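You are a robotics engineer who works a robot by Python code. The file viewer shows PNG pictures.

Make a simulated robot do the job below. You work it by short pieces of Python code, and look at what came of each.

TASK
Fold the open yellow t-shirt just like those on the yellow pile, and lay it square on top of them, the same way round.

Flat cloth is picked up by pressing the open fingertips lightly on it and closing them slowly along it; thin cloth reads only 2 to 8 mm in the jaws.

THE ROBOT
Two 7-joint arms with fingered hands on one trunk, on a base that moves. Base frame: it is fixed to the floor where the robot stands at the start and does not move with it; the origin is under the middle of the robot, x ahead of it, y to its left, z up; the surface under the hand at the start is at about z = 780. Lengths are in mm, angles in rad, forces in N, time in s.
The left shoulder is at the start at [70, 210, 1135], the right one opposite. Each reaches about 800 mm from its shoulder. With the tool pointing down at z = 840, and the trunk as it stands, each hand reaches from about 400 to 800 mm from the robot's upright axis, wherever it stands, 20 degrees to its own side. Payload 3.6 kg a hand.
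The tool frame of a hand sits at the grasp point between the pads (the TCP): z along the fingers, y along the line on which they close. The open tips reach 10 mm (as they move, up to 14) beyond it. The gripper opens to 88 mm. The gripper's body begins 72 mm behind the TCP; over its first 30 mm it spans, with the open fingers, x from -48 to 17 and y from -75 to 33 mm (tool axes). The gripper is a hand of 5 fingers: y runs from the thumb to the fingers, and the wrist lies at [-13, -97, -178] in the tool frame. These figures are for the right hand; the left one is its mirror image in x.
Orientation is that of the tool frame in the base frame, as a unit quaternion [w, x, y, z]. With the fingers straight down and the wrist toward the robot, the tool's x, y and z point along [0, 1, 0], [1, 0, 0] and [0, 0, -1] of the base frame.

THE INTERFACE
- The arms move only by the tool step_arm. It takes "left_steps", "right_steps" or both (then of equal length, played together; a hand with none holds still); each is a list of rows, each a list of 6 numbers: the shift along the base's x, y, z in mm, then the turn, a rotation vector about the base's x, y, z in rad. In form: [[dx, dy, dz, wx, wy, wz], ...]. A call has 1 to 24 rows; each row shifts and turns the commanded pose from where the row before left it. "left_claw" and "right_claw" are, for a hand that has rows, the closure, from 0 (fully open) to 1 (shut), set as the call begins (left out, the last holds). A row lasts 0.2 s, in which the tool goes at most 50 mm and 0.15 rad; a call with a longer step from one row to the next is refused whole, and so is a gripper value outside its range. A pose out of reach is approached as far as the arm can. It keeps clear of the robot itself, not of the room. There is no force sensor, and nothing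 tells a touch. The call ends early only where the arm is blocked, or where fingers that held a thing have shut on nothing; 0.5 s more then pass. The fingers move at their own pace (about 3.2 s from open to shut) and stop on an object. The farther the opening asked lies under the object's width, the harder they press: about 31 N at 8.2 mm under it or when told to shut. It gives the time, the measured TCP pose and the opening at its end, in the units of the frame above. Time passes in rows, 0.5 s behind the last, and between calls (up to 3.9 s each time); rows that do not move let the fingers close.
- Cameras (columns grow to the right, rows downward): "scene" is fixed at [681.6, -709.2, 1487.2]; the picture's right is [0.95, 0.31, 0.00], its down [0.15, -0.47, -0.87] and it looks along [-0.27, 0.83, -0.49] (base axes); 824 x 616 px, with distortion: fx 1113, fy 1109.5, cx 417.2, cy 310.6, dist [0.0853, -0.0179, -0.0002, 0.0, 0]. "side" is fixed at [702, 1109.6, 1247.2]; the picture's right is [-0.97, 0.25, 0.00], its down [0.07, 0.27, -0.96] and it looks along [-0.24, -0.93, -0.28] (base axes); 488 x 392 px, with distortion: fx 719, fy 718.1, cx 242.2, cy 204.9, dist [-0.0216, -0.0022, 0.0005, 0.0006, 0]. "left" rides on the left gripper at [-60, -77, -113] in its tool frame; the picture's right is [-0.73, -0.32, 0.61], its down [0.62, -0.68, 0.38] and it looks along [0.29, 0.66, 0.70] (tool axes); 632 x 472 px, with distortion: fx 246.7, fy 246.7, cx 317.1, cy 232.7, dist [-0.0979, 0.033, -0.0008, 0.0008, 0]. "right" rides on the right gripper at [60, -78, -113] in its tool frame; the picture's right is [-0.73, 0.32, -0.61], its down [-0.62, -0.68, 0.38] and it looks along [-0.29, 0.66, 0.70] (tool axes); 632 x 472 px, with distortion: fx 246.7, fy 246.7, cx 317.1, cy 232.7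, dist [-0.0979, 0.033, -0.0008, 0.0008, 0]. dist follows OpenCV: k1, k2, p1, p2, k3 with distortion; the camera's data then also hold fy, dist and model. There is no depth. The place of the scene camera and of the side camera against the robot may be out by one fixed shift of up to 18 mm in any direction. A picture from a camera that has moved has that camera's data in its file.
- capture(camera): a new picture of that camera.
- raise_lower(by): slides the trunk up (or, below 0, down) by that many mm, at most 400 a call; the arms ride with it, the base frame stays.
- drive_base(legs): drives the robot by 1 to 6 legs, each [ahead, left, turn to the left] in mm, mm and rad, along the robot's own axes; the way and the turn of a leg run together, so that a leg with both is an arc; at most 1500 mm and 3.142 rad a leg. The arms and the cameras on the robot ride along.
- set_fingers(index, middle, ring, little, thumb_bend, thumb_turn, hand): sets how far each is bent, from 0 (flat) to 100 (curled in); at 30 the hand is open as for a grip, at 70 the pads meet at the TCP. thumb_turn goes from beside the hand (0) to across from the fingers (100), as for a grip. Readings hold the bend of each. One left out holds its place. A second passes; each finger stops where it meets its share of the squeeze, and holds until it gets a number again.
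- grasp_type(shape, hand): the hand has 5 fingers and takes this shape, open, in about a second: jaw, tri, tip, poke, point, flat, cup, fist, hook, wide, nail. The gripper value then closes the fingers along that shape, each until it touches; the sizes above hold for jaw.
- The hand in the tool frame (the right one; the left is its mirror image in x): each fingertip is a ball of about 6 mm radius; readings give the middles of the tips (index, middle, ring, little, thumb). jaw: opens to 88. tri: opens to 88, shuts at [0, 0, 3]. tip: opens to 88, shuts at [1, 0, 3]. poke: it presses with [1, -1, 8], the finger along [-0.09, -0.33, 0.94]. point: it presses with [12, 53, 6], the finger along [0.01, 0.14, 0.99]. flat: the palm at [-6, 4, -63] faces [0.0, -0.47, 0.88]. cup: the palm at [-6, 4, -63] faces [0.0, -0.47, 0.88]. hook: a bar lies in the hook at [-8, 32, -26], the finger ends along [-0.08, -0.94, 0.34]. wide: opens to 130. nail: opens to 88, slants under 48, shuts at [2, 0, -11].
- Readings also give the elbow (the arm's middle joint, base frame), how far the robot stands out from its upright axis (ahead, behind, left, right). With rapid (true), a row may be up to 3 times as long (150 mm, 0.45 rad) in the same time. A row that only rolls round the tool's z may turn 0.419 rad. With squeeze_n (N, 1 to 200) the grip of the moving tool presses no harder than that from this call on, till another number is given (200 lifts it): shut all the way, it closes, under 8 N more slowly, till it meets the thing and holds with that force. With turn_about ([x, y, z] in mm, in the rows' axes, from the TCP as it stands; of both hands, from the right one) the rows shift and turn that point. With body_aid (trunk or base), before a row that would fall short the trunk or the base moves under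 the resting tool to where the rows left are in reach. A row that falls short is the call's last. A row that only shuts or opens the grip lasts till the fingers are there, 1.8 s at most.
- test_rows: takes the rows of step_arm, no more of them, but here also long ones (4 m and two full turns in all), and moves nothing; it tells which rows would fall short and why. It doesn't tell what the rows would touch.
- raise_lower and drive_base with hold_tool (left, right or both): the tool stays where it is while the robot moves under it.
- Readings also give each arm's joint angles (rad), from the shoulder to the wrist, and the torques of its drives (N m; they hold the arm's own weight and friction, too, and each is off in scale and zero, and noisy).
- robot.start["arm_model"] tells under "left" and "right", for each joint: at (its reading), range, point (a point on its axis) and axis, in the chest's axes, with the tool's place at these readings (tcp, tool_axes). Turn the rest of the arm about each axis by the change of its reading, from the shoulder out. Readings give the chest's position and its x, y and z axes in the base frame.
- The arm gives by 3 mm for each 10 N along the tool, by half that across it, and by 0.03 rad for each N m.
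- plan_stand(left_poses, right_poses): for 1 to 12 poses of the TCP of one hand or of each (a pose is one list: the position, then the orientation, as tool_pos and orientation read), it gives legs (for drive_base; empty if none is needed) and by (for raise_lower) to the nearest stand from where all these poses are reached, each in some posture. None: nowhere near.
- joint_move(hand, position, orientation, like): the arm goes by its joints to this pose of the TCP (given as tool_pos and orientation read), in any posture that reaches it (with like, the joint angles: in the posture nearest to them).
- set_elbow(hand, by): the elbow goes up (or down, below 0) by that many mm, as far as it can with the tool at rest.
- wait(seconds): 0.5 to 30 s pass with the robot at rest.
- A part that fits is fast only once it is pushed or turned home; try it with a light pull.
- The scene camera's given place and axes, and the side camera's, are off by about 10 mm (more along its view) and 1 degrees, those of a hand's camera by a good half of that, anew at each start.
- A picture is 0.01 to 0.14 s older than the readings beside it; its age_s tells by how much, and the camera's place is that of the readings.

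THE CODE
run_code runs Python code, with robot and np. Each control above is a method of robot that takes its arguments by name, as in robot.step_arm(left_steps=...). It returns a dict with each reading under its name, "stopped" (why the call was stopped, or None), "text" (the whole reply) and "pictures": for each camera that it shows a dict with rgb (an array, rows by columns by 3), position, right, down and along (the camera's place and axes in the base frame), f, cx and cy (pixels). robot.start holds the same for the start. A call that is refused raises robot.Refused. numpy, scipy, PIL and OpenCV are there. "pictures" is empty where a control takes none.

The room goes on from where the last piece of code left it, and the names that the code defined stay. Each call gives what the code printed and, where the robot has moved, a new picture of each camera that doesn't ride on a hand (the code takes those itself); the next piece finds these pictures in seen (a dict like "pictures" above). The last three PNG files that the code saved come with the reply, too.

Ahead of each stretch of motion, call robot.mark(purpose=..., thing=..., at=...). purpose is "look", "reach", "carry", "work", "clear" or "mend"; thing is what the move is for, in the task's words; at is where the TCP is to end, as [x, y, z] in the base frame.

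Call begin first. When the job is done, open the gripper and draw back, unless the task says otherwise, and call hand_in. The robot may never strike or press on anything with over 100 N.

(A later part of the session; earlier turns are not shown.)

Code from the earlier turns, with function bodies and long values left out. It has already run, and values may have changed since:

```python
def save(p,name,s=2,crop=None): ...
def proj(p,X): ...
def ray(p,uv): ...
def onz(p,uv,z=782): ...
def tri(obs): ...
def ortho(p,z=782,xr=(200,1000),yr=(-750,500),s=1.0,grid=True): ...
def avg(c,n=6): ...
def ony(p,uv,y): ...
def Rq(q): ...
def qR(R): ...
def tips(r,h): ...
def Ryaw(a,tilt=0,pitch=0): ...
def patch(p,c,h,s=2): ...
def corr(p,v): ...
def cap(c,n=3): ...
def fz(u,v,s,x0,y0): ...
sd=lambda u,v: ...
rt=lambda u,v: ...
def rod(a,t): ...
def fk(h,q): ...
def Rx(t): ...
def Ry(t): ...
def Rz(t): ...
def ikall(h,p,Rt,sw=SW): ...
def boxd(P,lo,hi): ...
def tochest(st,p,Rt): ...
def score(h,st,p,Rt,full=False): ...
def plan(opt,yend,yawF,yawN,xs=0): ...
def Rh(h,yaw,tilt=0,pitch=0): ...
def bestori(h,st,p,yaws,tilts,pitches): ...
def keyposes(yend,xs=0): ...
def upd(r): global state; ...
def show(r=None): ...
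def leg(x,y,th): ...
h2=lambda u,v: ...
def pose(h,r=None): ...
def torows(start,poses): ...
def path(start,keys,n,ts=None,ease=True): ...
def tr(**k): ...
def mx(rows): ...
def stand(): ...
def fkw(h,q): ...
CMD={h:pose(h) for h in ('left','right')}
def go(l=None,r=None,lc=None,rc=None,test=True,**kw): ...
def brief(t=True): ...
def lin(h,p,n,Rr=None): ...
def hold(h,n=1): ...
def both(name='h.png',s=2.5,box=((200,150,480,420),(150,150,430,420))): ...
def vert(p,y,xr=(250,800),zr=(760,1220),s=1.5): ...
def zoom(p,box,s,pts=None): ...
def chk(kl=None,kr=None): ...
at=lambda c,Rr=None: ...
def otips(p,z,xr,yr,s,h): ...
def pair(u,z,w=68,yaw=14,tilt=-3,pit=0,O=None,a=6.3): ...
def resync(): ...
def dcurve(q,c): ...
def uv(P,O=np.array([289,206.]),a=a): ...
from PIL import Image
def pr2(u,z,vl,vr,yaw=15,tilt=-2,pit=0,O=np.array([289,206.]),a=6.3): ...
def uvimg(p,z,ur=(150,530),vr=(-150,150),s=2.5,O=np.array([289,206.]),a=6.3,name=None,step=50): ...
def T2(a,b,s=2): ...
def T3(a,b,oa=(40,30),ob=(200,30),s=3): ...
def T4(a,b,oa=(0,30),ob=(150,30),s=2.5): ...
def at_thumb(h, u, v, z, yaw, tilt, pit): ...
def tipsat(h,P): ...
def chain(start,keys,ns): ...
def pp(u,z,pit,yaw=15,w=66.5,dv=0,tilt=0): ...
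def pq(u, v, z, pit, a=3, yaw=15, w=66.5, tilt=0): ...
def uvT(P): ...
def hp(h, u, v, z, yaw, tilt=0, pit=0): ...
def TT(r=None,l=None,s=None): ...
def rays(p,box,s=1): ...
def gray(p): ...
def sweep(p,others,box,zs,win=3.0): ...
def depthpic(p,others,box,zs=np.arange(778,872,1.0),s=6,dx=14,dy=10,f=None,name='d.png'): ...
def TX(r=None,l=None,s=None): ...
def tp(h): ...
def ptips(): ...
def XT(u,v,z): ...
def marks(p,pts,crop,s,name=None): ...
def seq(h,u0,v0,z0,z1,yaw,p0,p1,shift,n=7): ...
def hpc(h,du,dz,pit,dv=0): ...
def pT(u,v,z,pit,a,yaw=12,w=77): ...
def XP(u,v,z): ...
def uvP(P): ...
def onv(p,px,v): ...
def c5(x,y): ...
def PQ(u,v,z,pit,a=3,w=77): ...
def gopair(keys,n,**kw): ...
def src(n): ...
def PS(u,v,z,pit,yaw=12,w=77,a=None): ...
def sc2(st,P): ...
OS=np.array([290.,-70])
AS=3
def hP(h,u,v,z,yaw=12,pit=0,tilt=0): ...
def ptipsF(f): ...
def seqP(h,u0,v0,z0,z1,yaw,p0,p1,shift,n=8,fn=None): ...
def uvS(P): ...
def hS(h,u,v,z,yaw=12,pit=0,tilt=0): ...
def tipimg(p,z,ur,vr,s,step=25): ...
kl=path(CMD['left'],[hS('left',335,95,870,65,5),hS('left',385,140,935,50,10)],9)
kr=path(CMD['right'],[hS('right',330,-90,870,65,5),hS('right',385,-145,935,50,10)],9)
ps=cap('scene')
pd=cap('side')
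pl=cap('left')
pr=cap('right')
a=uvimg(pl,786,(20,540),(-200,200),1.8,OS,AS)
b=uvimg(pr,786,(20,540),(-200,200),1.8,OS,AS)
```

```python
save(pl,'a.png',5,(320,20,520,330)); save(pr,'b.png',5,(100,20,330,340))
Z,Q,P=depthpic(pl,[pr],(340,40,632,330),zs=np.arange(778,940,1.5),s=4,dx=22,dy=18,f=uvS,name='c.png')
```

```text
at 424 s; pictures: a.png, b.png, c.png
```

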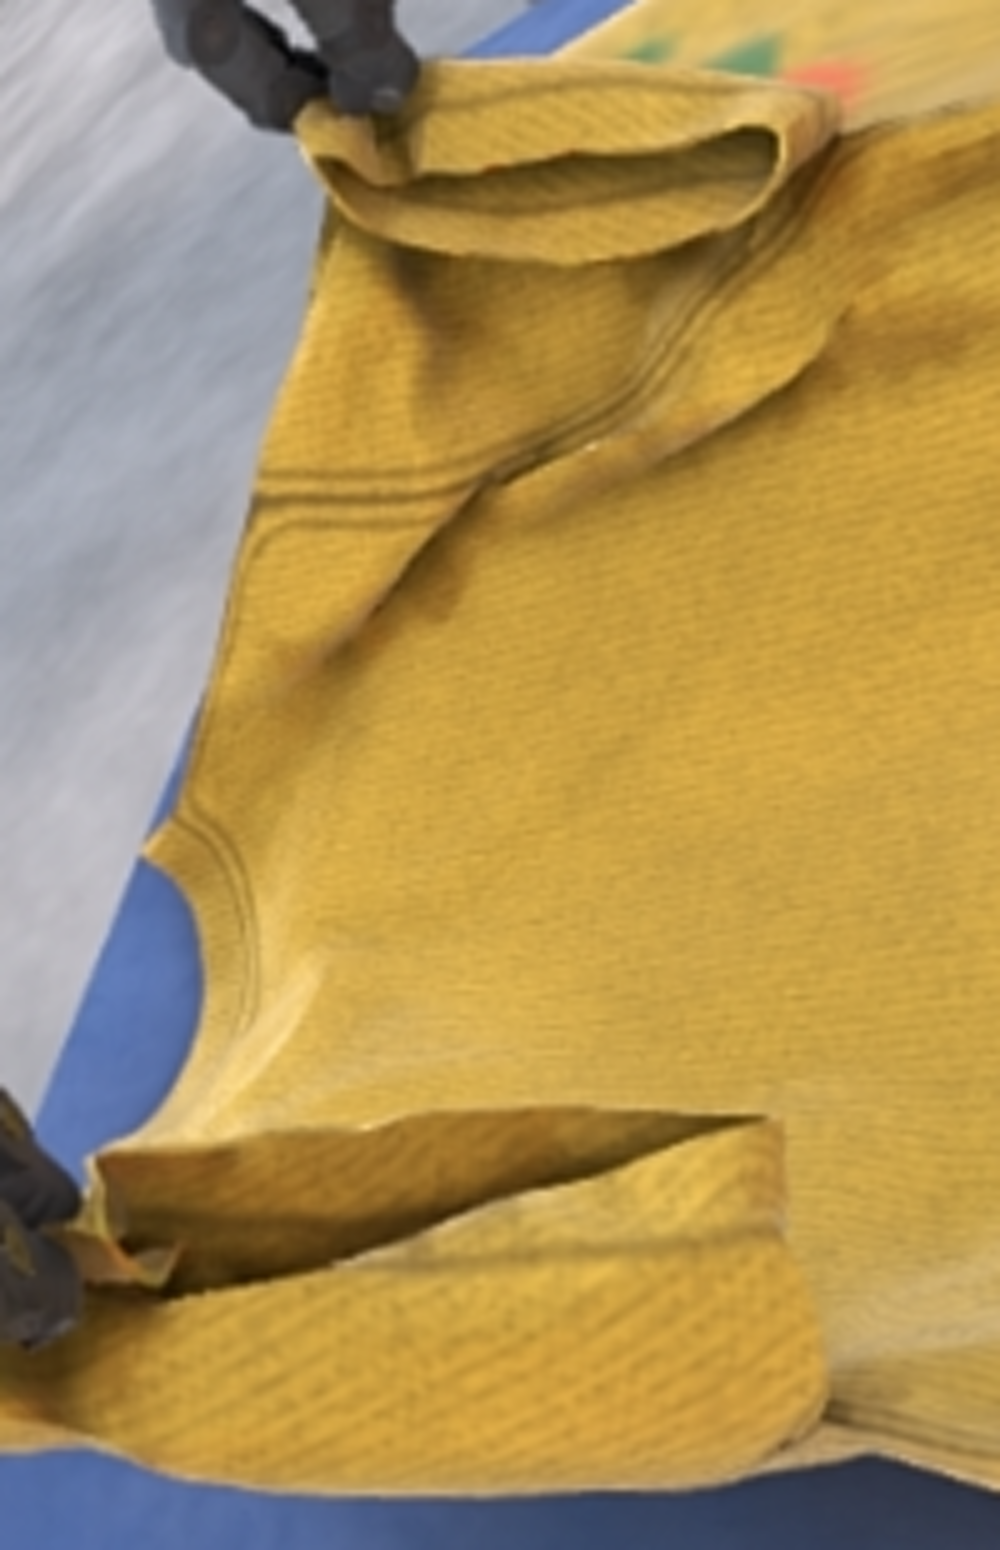

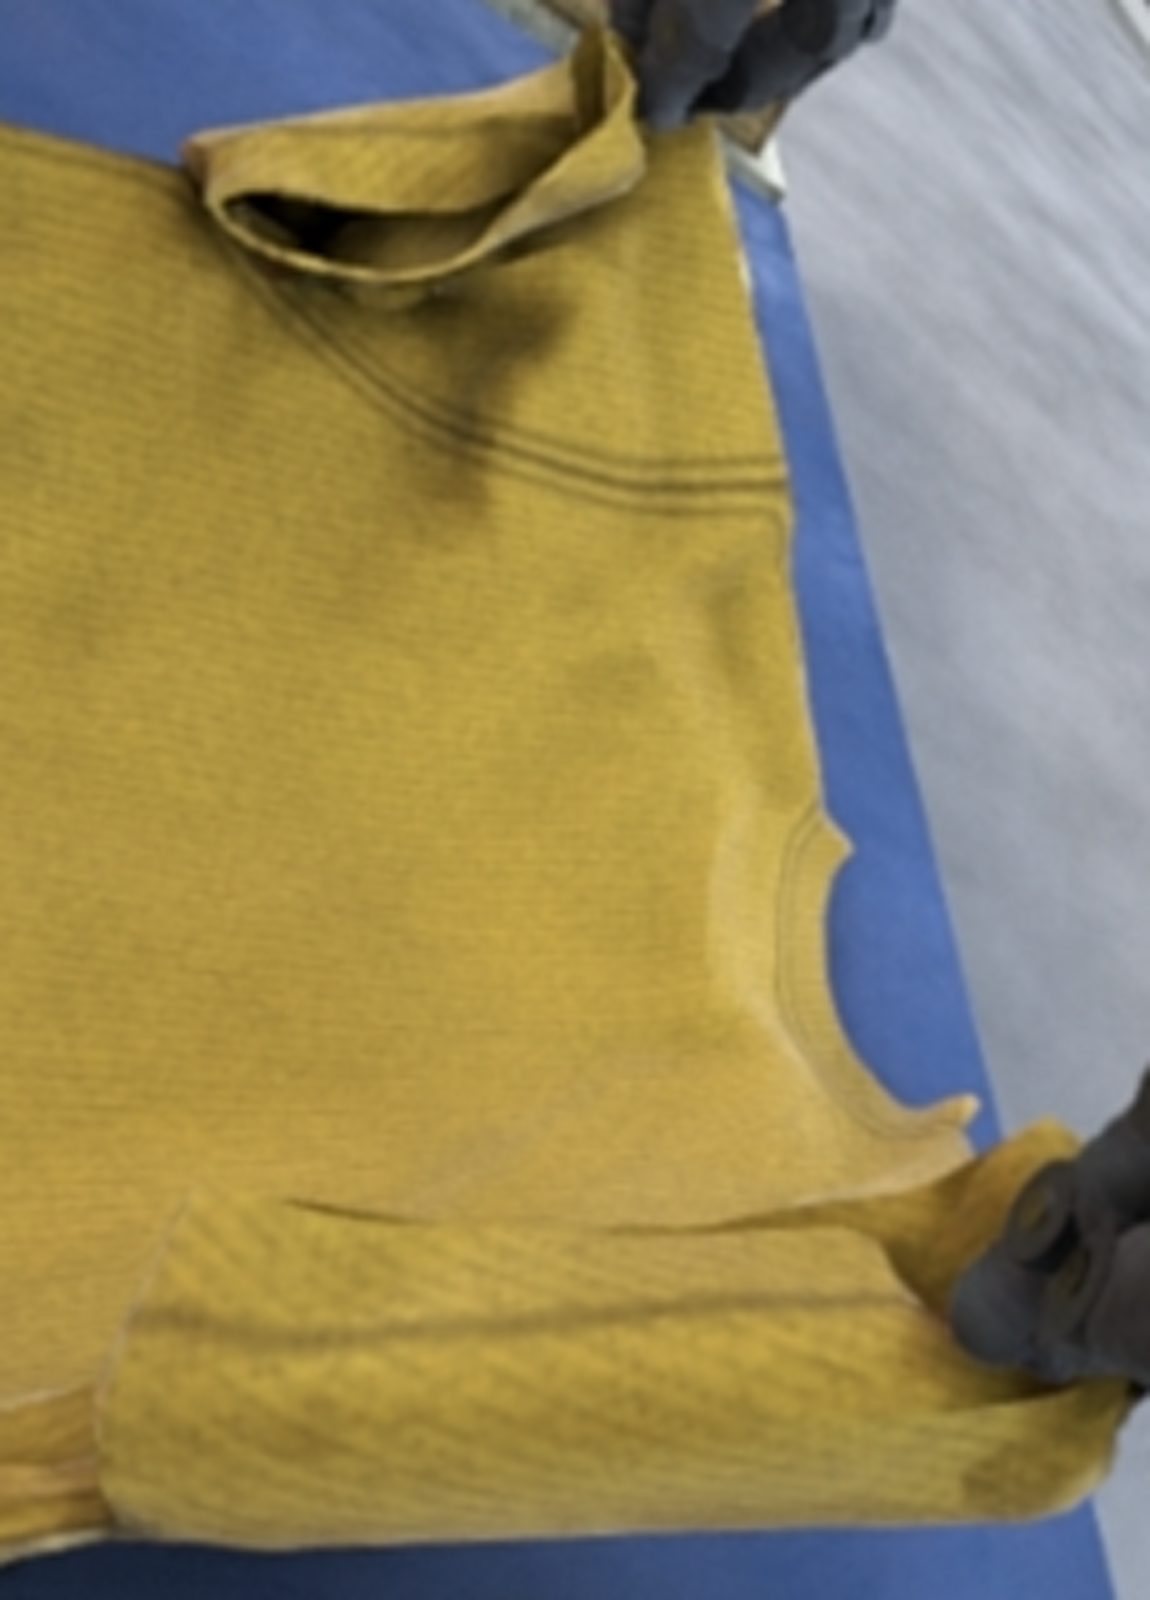

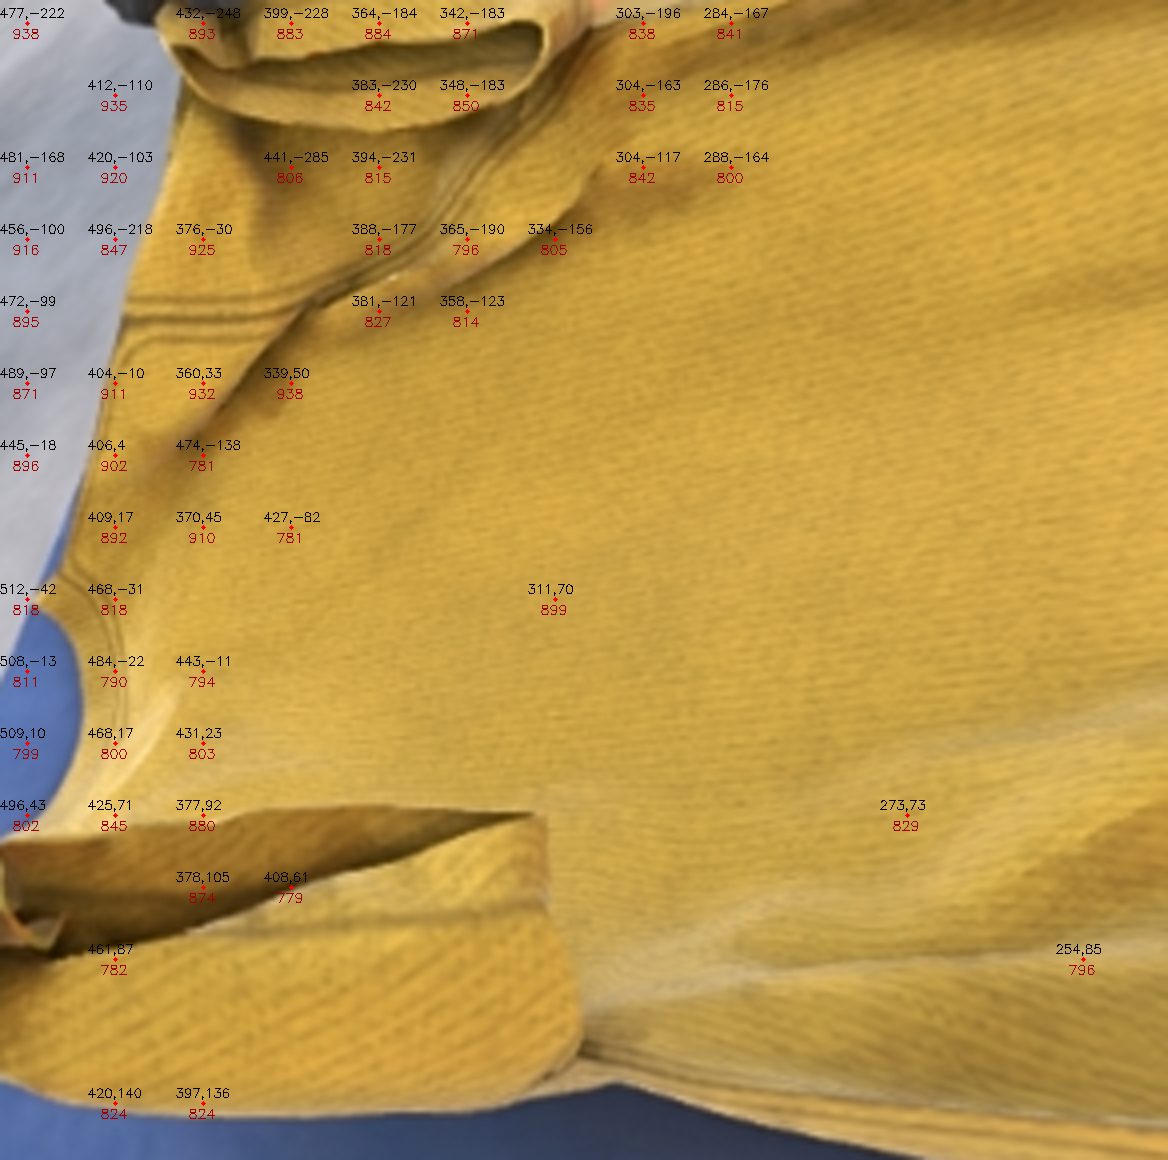

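```python
X,e=tri([(pl,(347.6,190)),(pr,(294.6,239.2))]);print(uvS(X),X[2],e)
# left collar tip: right cam and side cam
X,e=tri([(pr,(270.2,189.3)),(pd,(37/3,130+488/3))]);print(uvS(X),X[2],e)
X,e=tri([(pl,(347.6,190)),(pd,(24/3,130+400/3))]);print(uvS(X),X[2],e)
# left armpit: scene & right cam & side
X,e=tri([(pr,(100+192/5,20+180/5)),(pd,(416/3,130+382/3)),(pl,(320+822/5,20+1410/5))]);print('Larmpit',uvS(X),X[2],e)
X,e=tri([(pl,(320+840/5,20+137/5)),(pr,(100+100/5,20+1400/5))]);print('Rarmpit',uvS(X),X[2],e)
for px in [(768,307),(787,340),(880,428),(902,466)]:
    d=ray(pd,[(px[0]/3,130+px[1]/3)])[0];o=np.array(pd['position']);X=o+d*(790-o[2])/d[2];print(px,np.round(uvS(X)))
```

```text
[505.96103072 -38.83317388] 818.6 [1.4, 1.4]
[501.87158577  57.01220389] 802.1 [0.4, 0.4]
[506.94395947 -39.1850987 ] 817.8 [1.3, 1.3]
Larmpit [313.6944094  131.16225643] 867.6 [2.0, 2.0, 0.7]
Rarmpit [ 308.41147181 -124.41151095] 879.0 [0.3, 0.3]
(768, 307) [  27. -149.]
(787, 340) [ 37. -81.]
(880, 428) [36. 80.]
(902, 466) [ 45. 136.]
at 424 s; pictures: none, as the robot has not moved
```

```python
robot.mark(purpose='work',thing='right sleeve of the yellow t-shirt',at=list(map(float,hS('right',383,76,805,25,3)[0])))
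kr=path(CMD['right'],[hS('right',372,-55,948,45,8),hS('right',348,28,872,40,5),hS('right',352,52,820,35,3)],14)
kl=path(CMD['left'],[hS('left',385,195,912,45,8)],14)
print(chk(kl,kr))
go(kl,kr)
def look():
    global ps,pd,pl,pr
    ps=cap('scene');pd=cap('side');pl=cap('left');pr=cap('right')
    save(ps,'a.png',2,(200,330,824,616)); save(pd,'b.png',3.5,(0,170,360,332))
    Image.fromarray(np.hstack([np.uint8(pl['rgb']),np.uint8(pr['rgb'])])).resize((1896,708),Image.BICUBIC).save('c.png')
look()
```

```text
every row is in reach
left [665.3 145.2 911.1] err [ 1.   0.3 -0.9] rot [-0.001  0.002 -0.004] w 0.0 tipz [907.2 906.8 911.2 921.4 908.6]
    bend [68.0, 72.0, 72.0, 72.0, 73.0, 100.0] tq [10.39, 2.17, 3.54, 0.31, 0.08, 0.68, 0.08]
right [6.373e+02 6.000e-01 8.210e+02] err [-1.5  0.2  1. ] rot [0.001 0.005 0.003] w 0.0 tipz [818.  815.7 821.4 831.3 819.4]
    bend [71.0, 68.0, 72.0, 72.0, 70.0, 100.0] tq [14.31, -2.36, 4.83, 3.73, -0.1, 0.54, -0.06]
t 428.2 chest [109.5, -135.1, 1241.3]
at 428 s; pictures: scene, side, a.png, b.png, c.png
```

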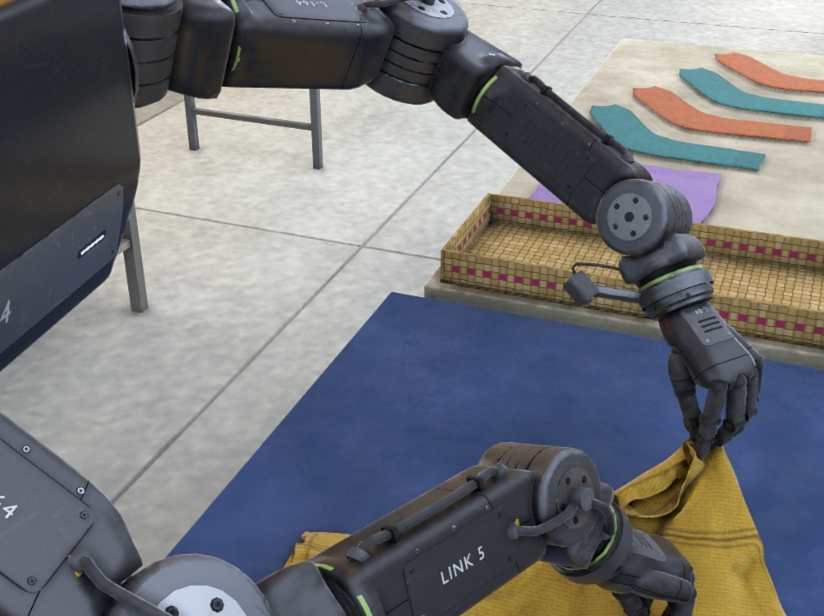

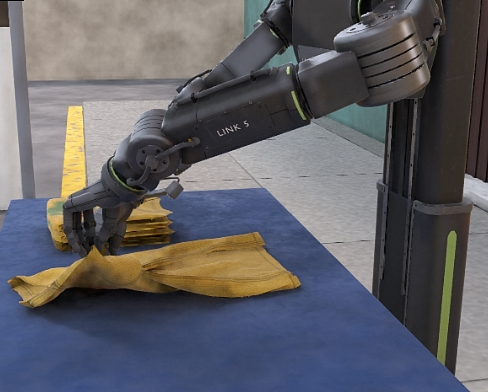

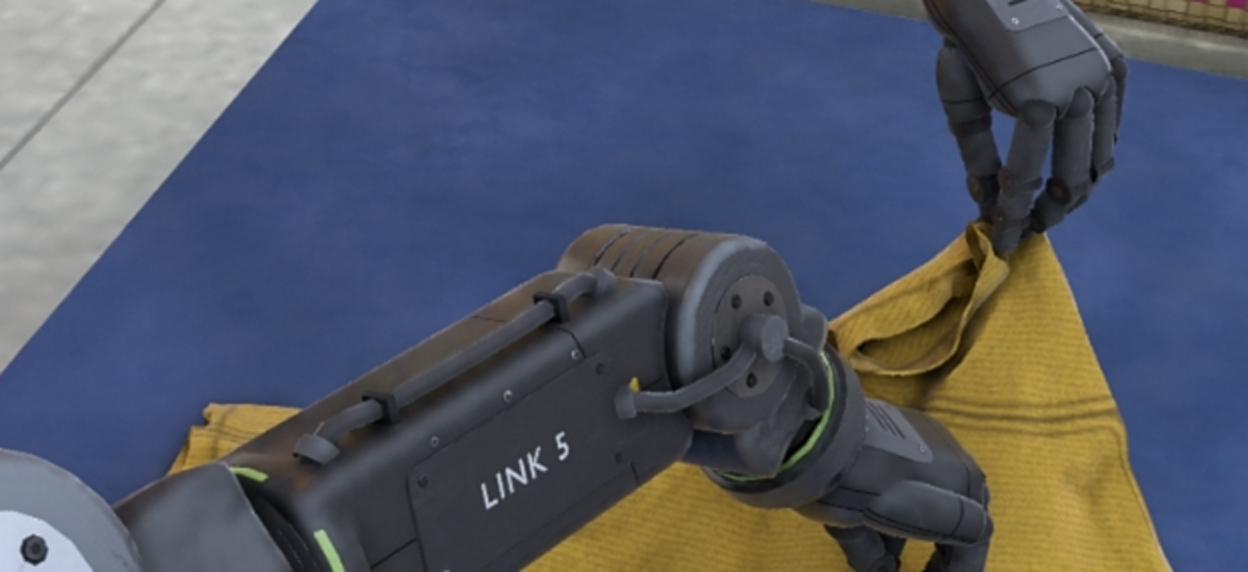

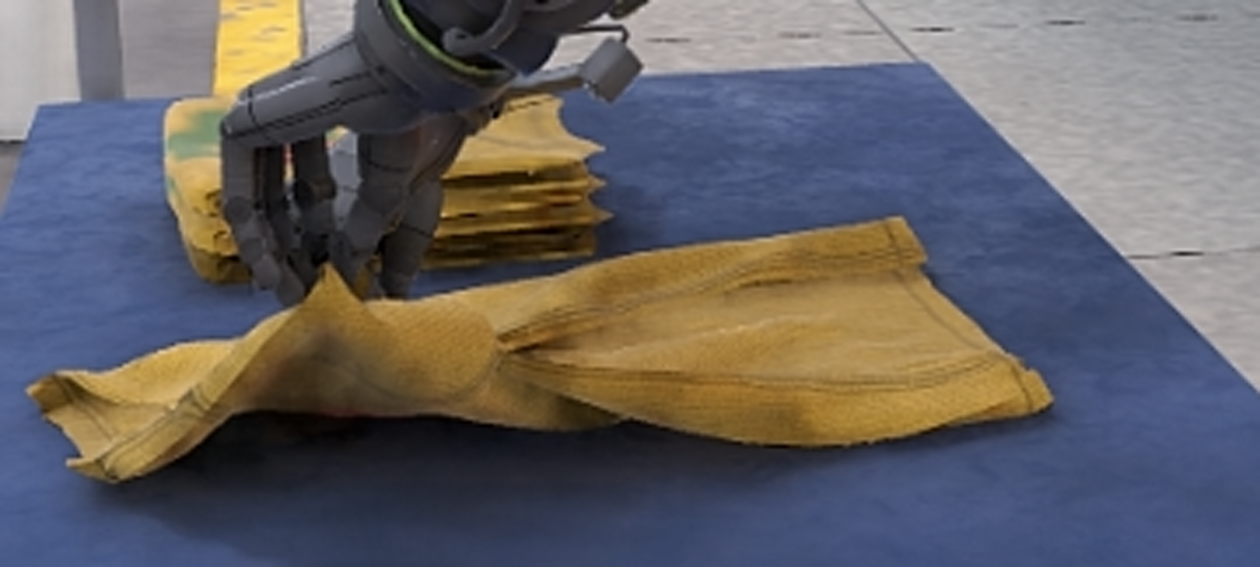

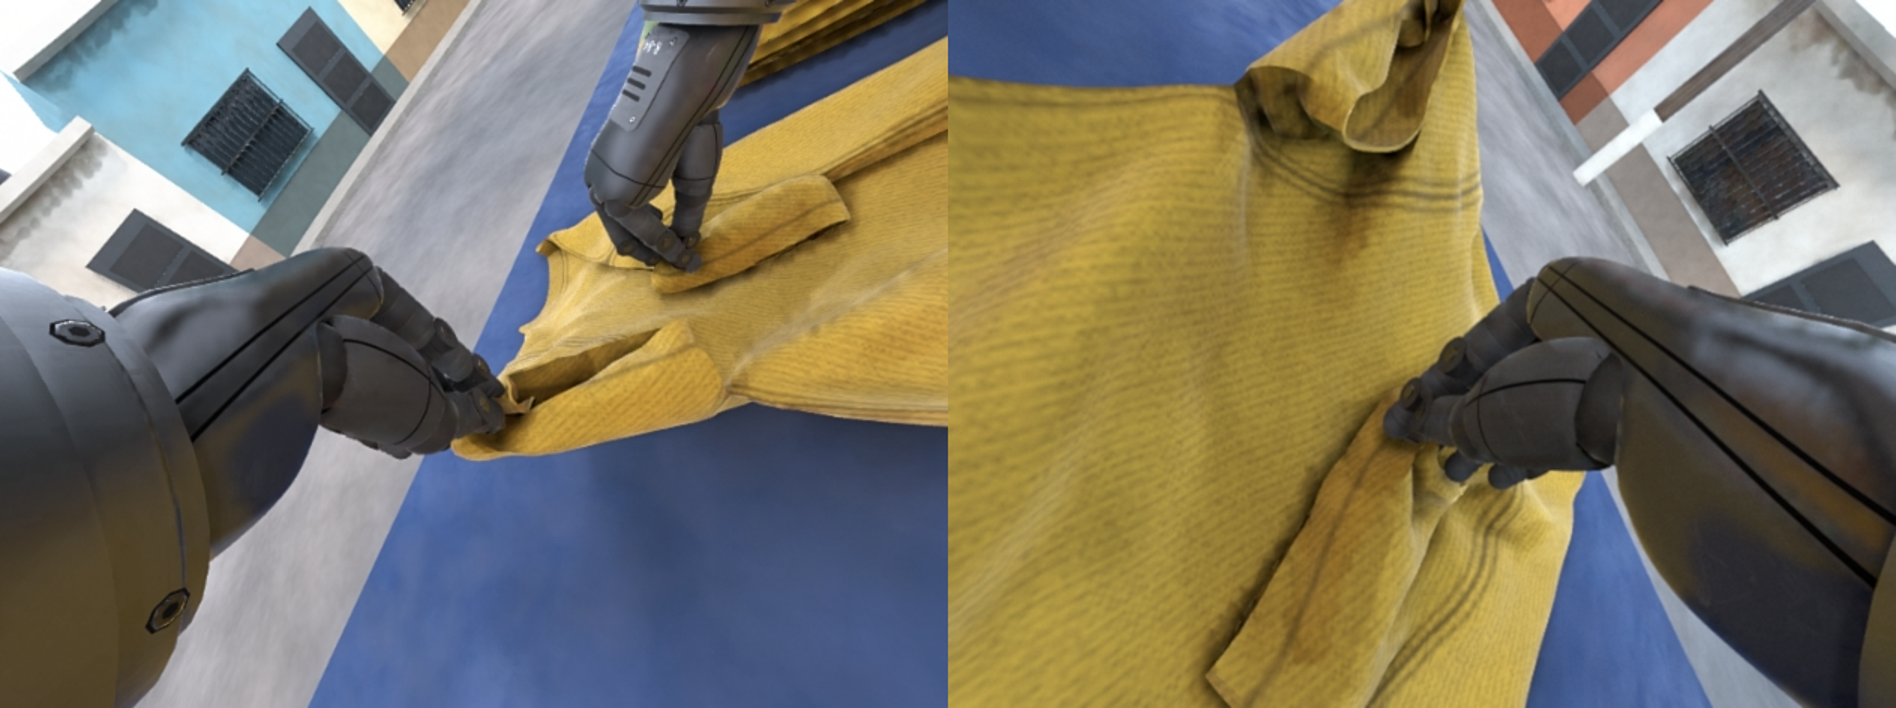

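```python
a=tipimg(pl,792,(100,540),(-160,160),2.2); b=tipimg(pr,796,(100,540),(-160,160),2.2)
Image.fromarray(np.hstack([a,b])).save('a.png')
save(pl,'b.png',5,(330,60,632,300))
save(pr,'c.png',3,(100,200,480,472))
```

```text
at 428 s; pictures: a.png, b.png, c.png
```

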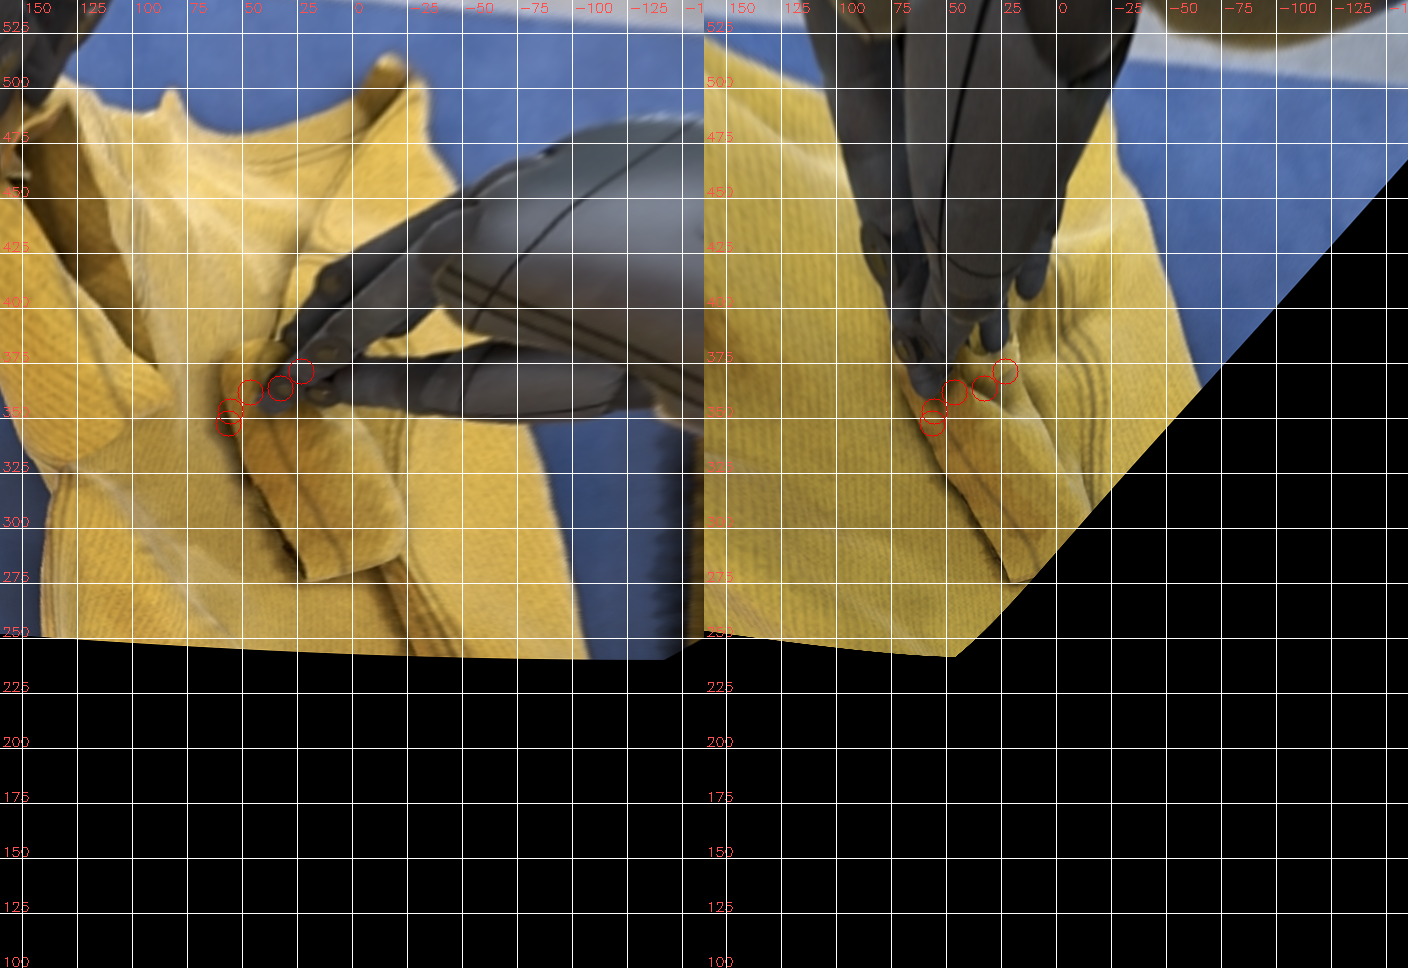

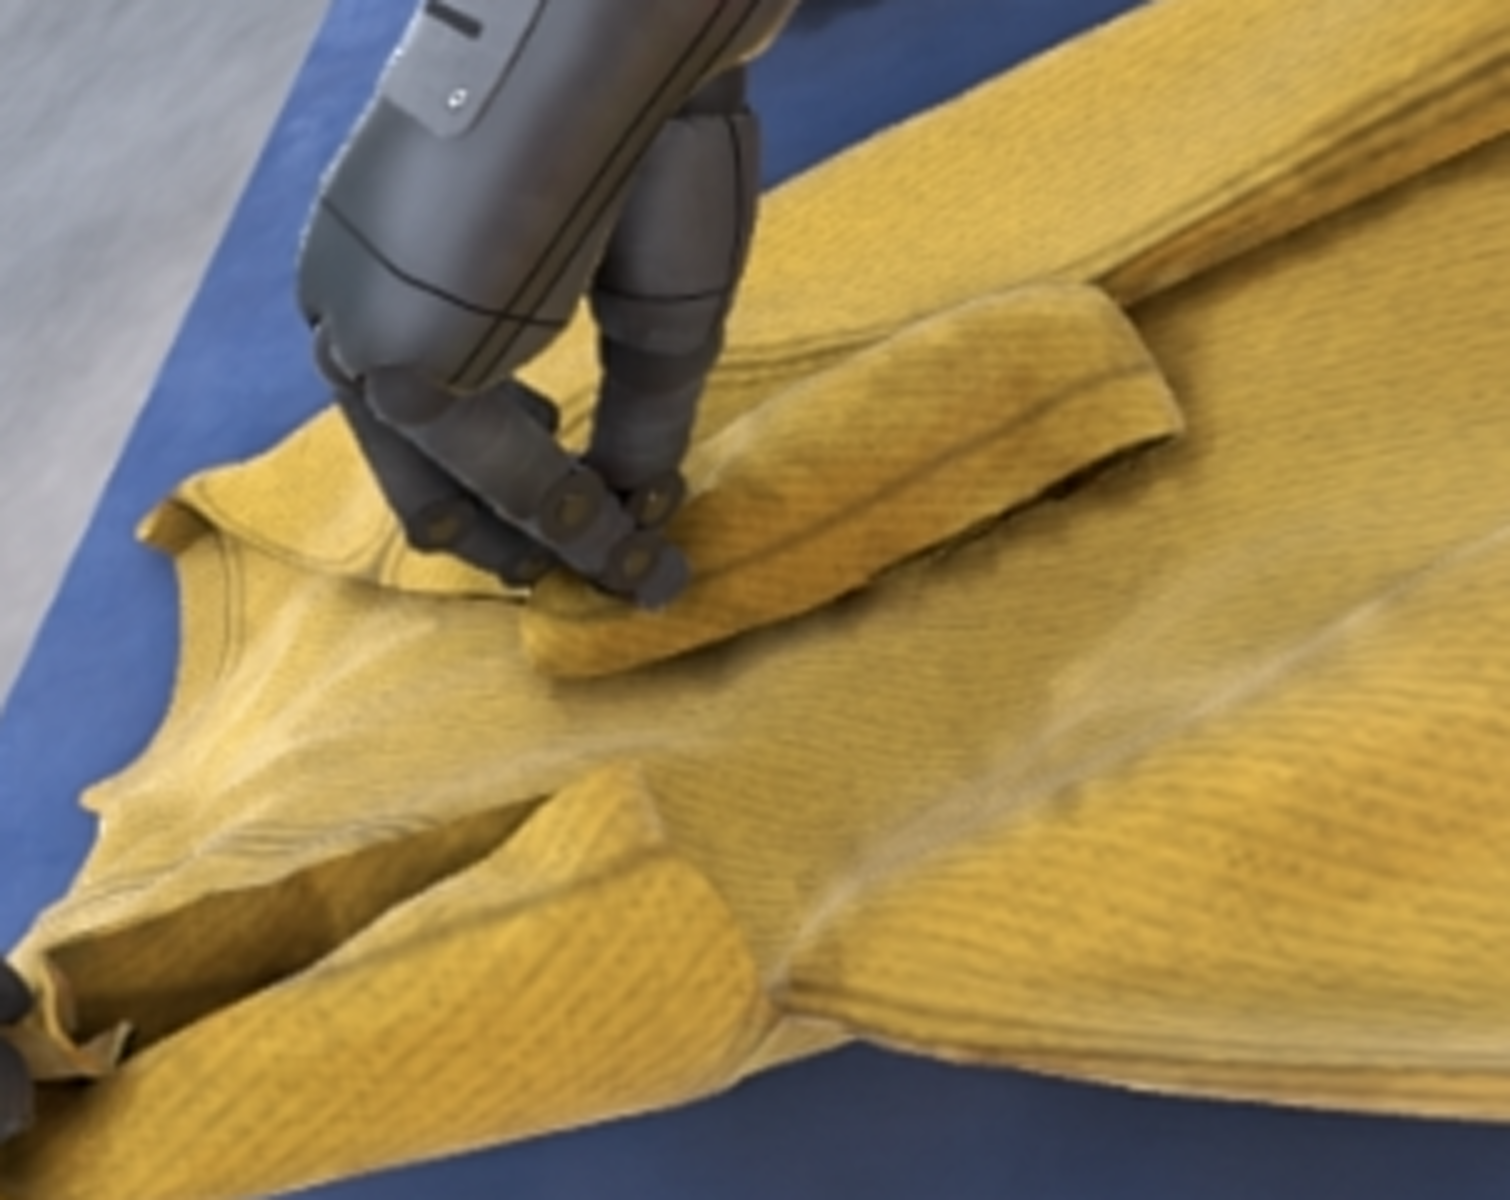

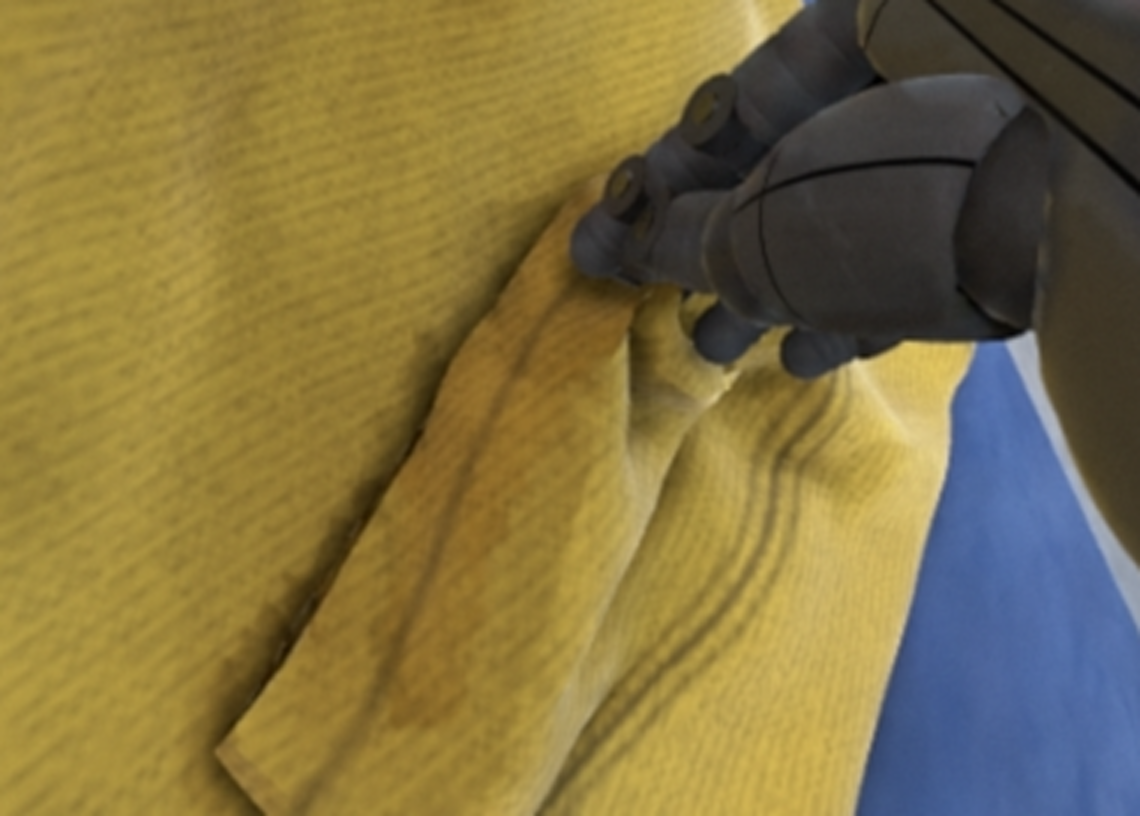

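```python
robot.mark(purpose='mend',thing='right sleeve of the yellow t-shirt',at=list(map(float,hS('right',385,-175,930,50,10)[0])))
kr=path(CMD['right'],[hS('right',360,15,875,40,5),hS('right',375,-75,930,45,8),hS('right',385,-175,930,50,10)],13)
kl=path(CMD['left'],[hS('left',388,185,905,45,8)],13)
print(chk(kl,kr))
go(kl,kr)
look()
a=tipimg(pl,792,(200,540),(-200,200),2.0); b=tipimg(pr,792,(200,540),(-200,200),2.0)
Image.fromarray(np.hstack([a,b])).save('a.png')
```

```text
every row is in reach
left [668.8 135.2 905.4] err [1.  0.1 0.4] rot [-0.001  0.002 -0.004] w 0.0 tipz [901.5 901.1 905.5 915.7 902.9]
    bend [68.0, 72.0, 72.0, 72.0, 73.0, 100.0] tq [10.0, 1.86, 3.79, 0.36, 0.17, 0.56, 0.08]
right [ 682.8 -225.   930.8] err [-0.8 -0.4  0.8] rot [-0.003  0.007 -0.004] w 0.0 tipz [927.8 925.8 931.1 941.  929.6]
    bend [71.0, 68.0, 72.0, 72.0, 70.0, 100.0] tq [13.42, 1.76, 6.92, 2.16, 0.05, 0.72, 0.05]
t 432.0 chest [109.6, -136.4, 1240.6]
at 432 s; pictures: scene, side, b.png, c.png, a.png
```

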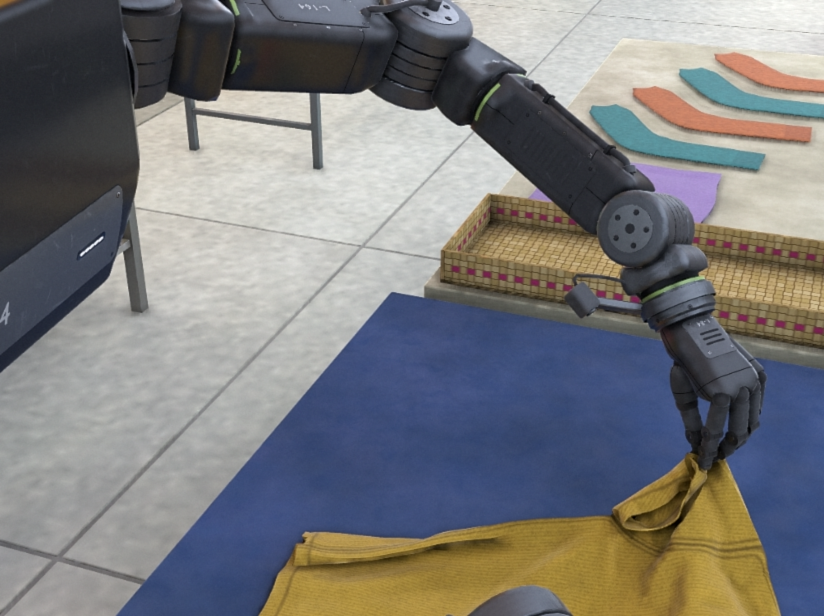

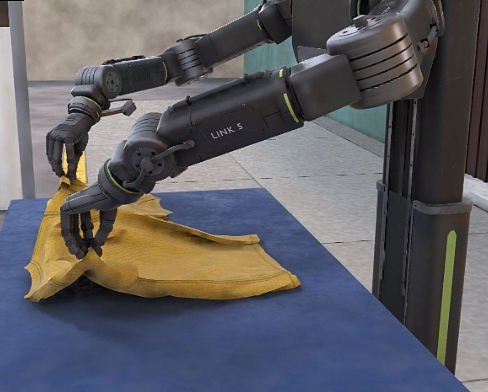

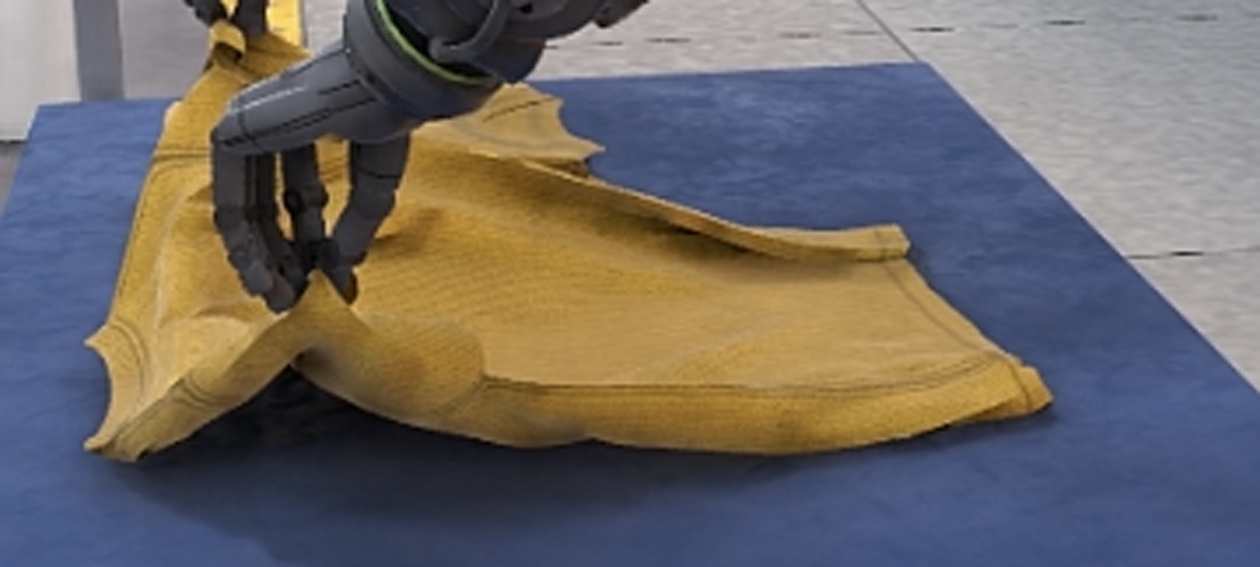

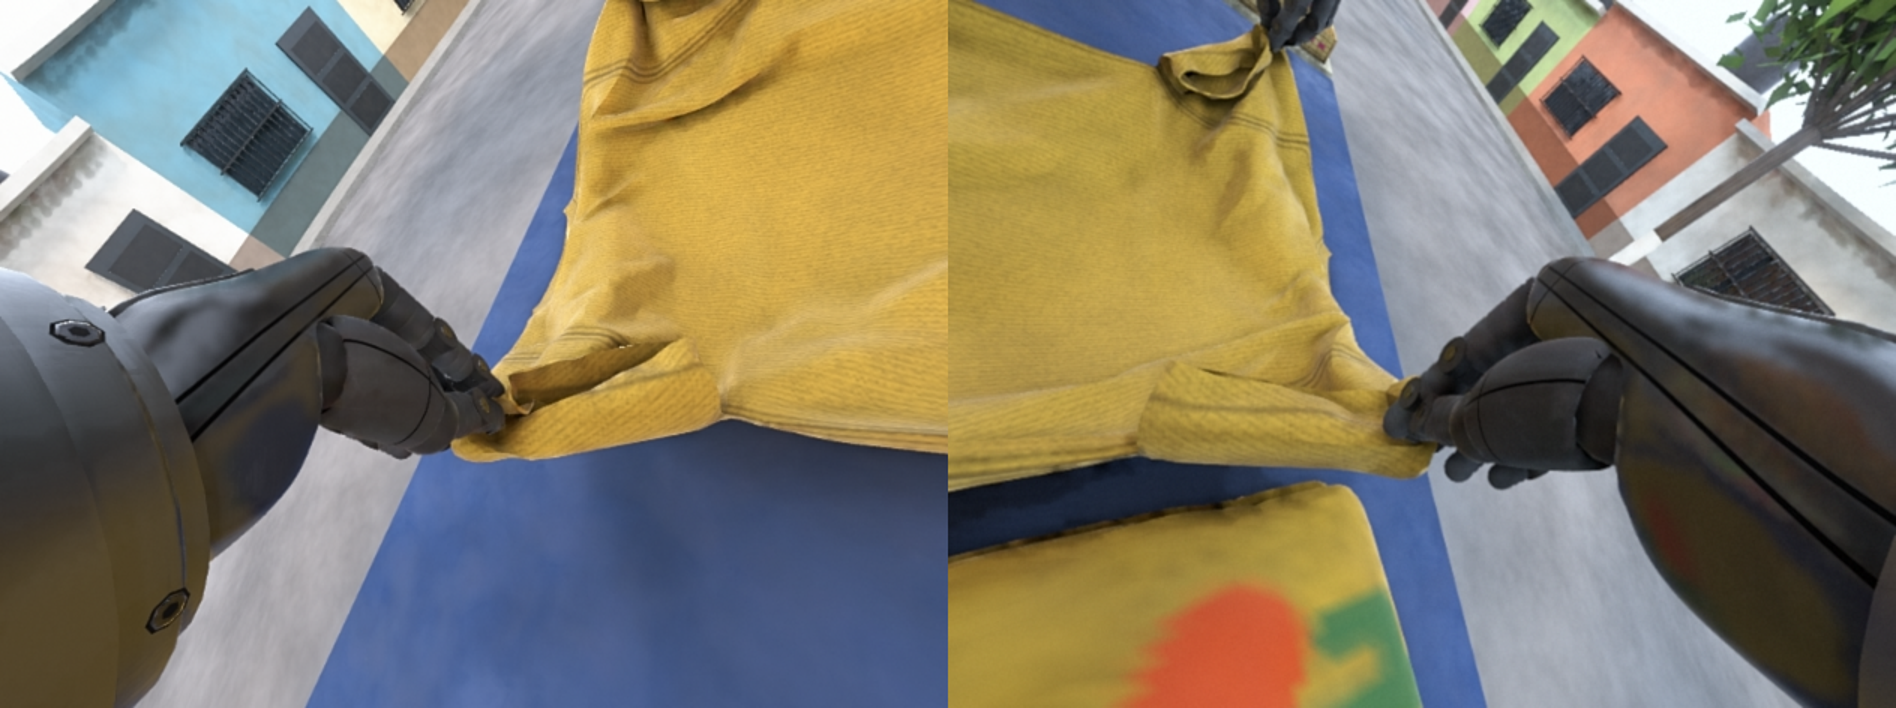

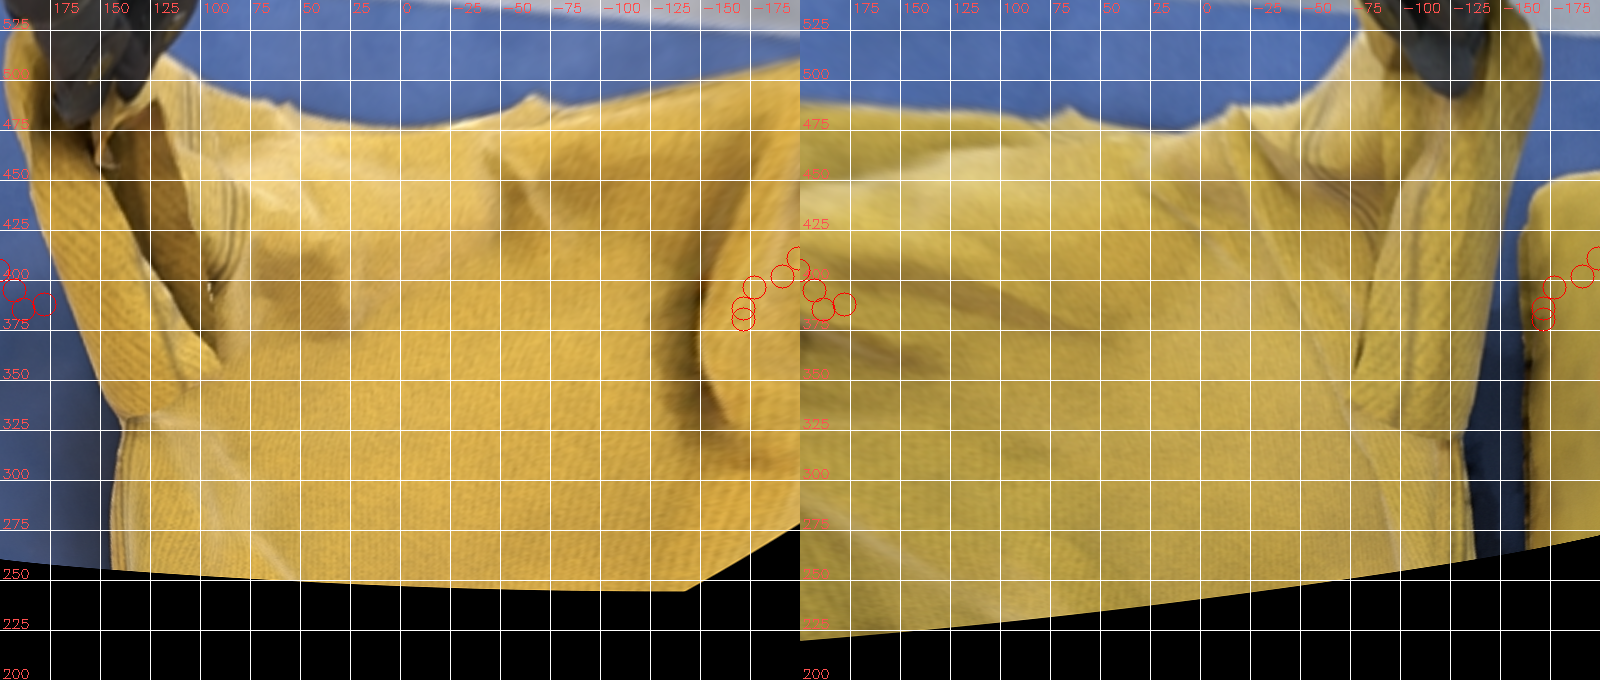

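```python
save(pd,'a.png',8,(10,220,150,320))
save(pl,'b.png',6,(330,40,520,300))
save(pr,'c.png',6,(140,40,320,300))
```

```text
at 432 s; pictures: a.png, b.png, c.png
```

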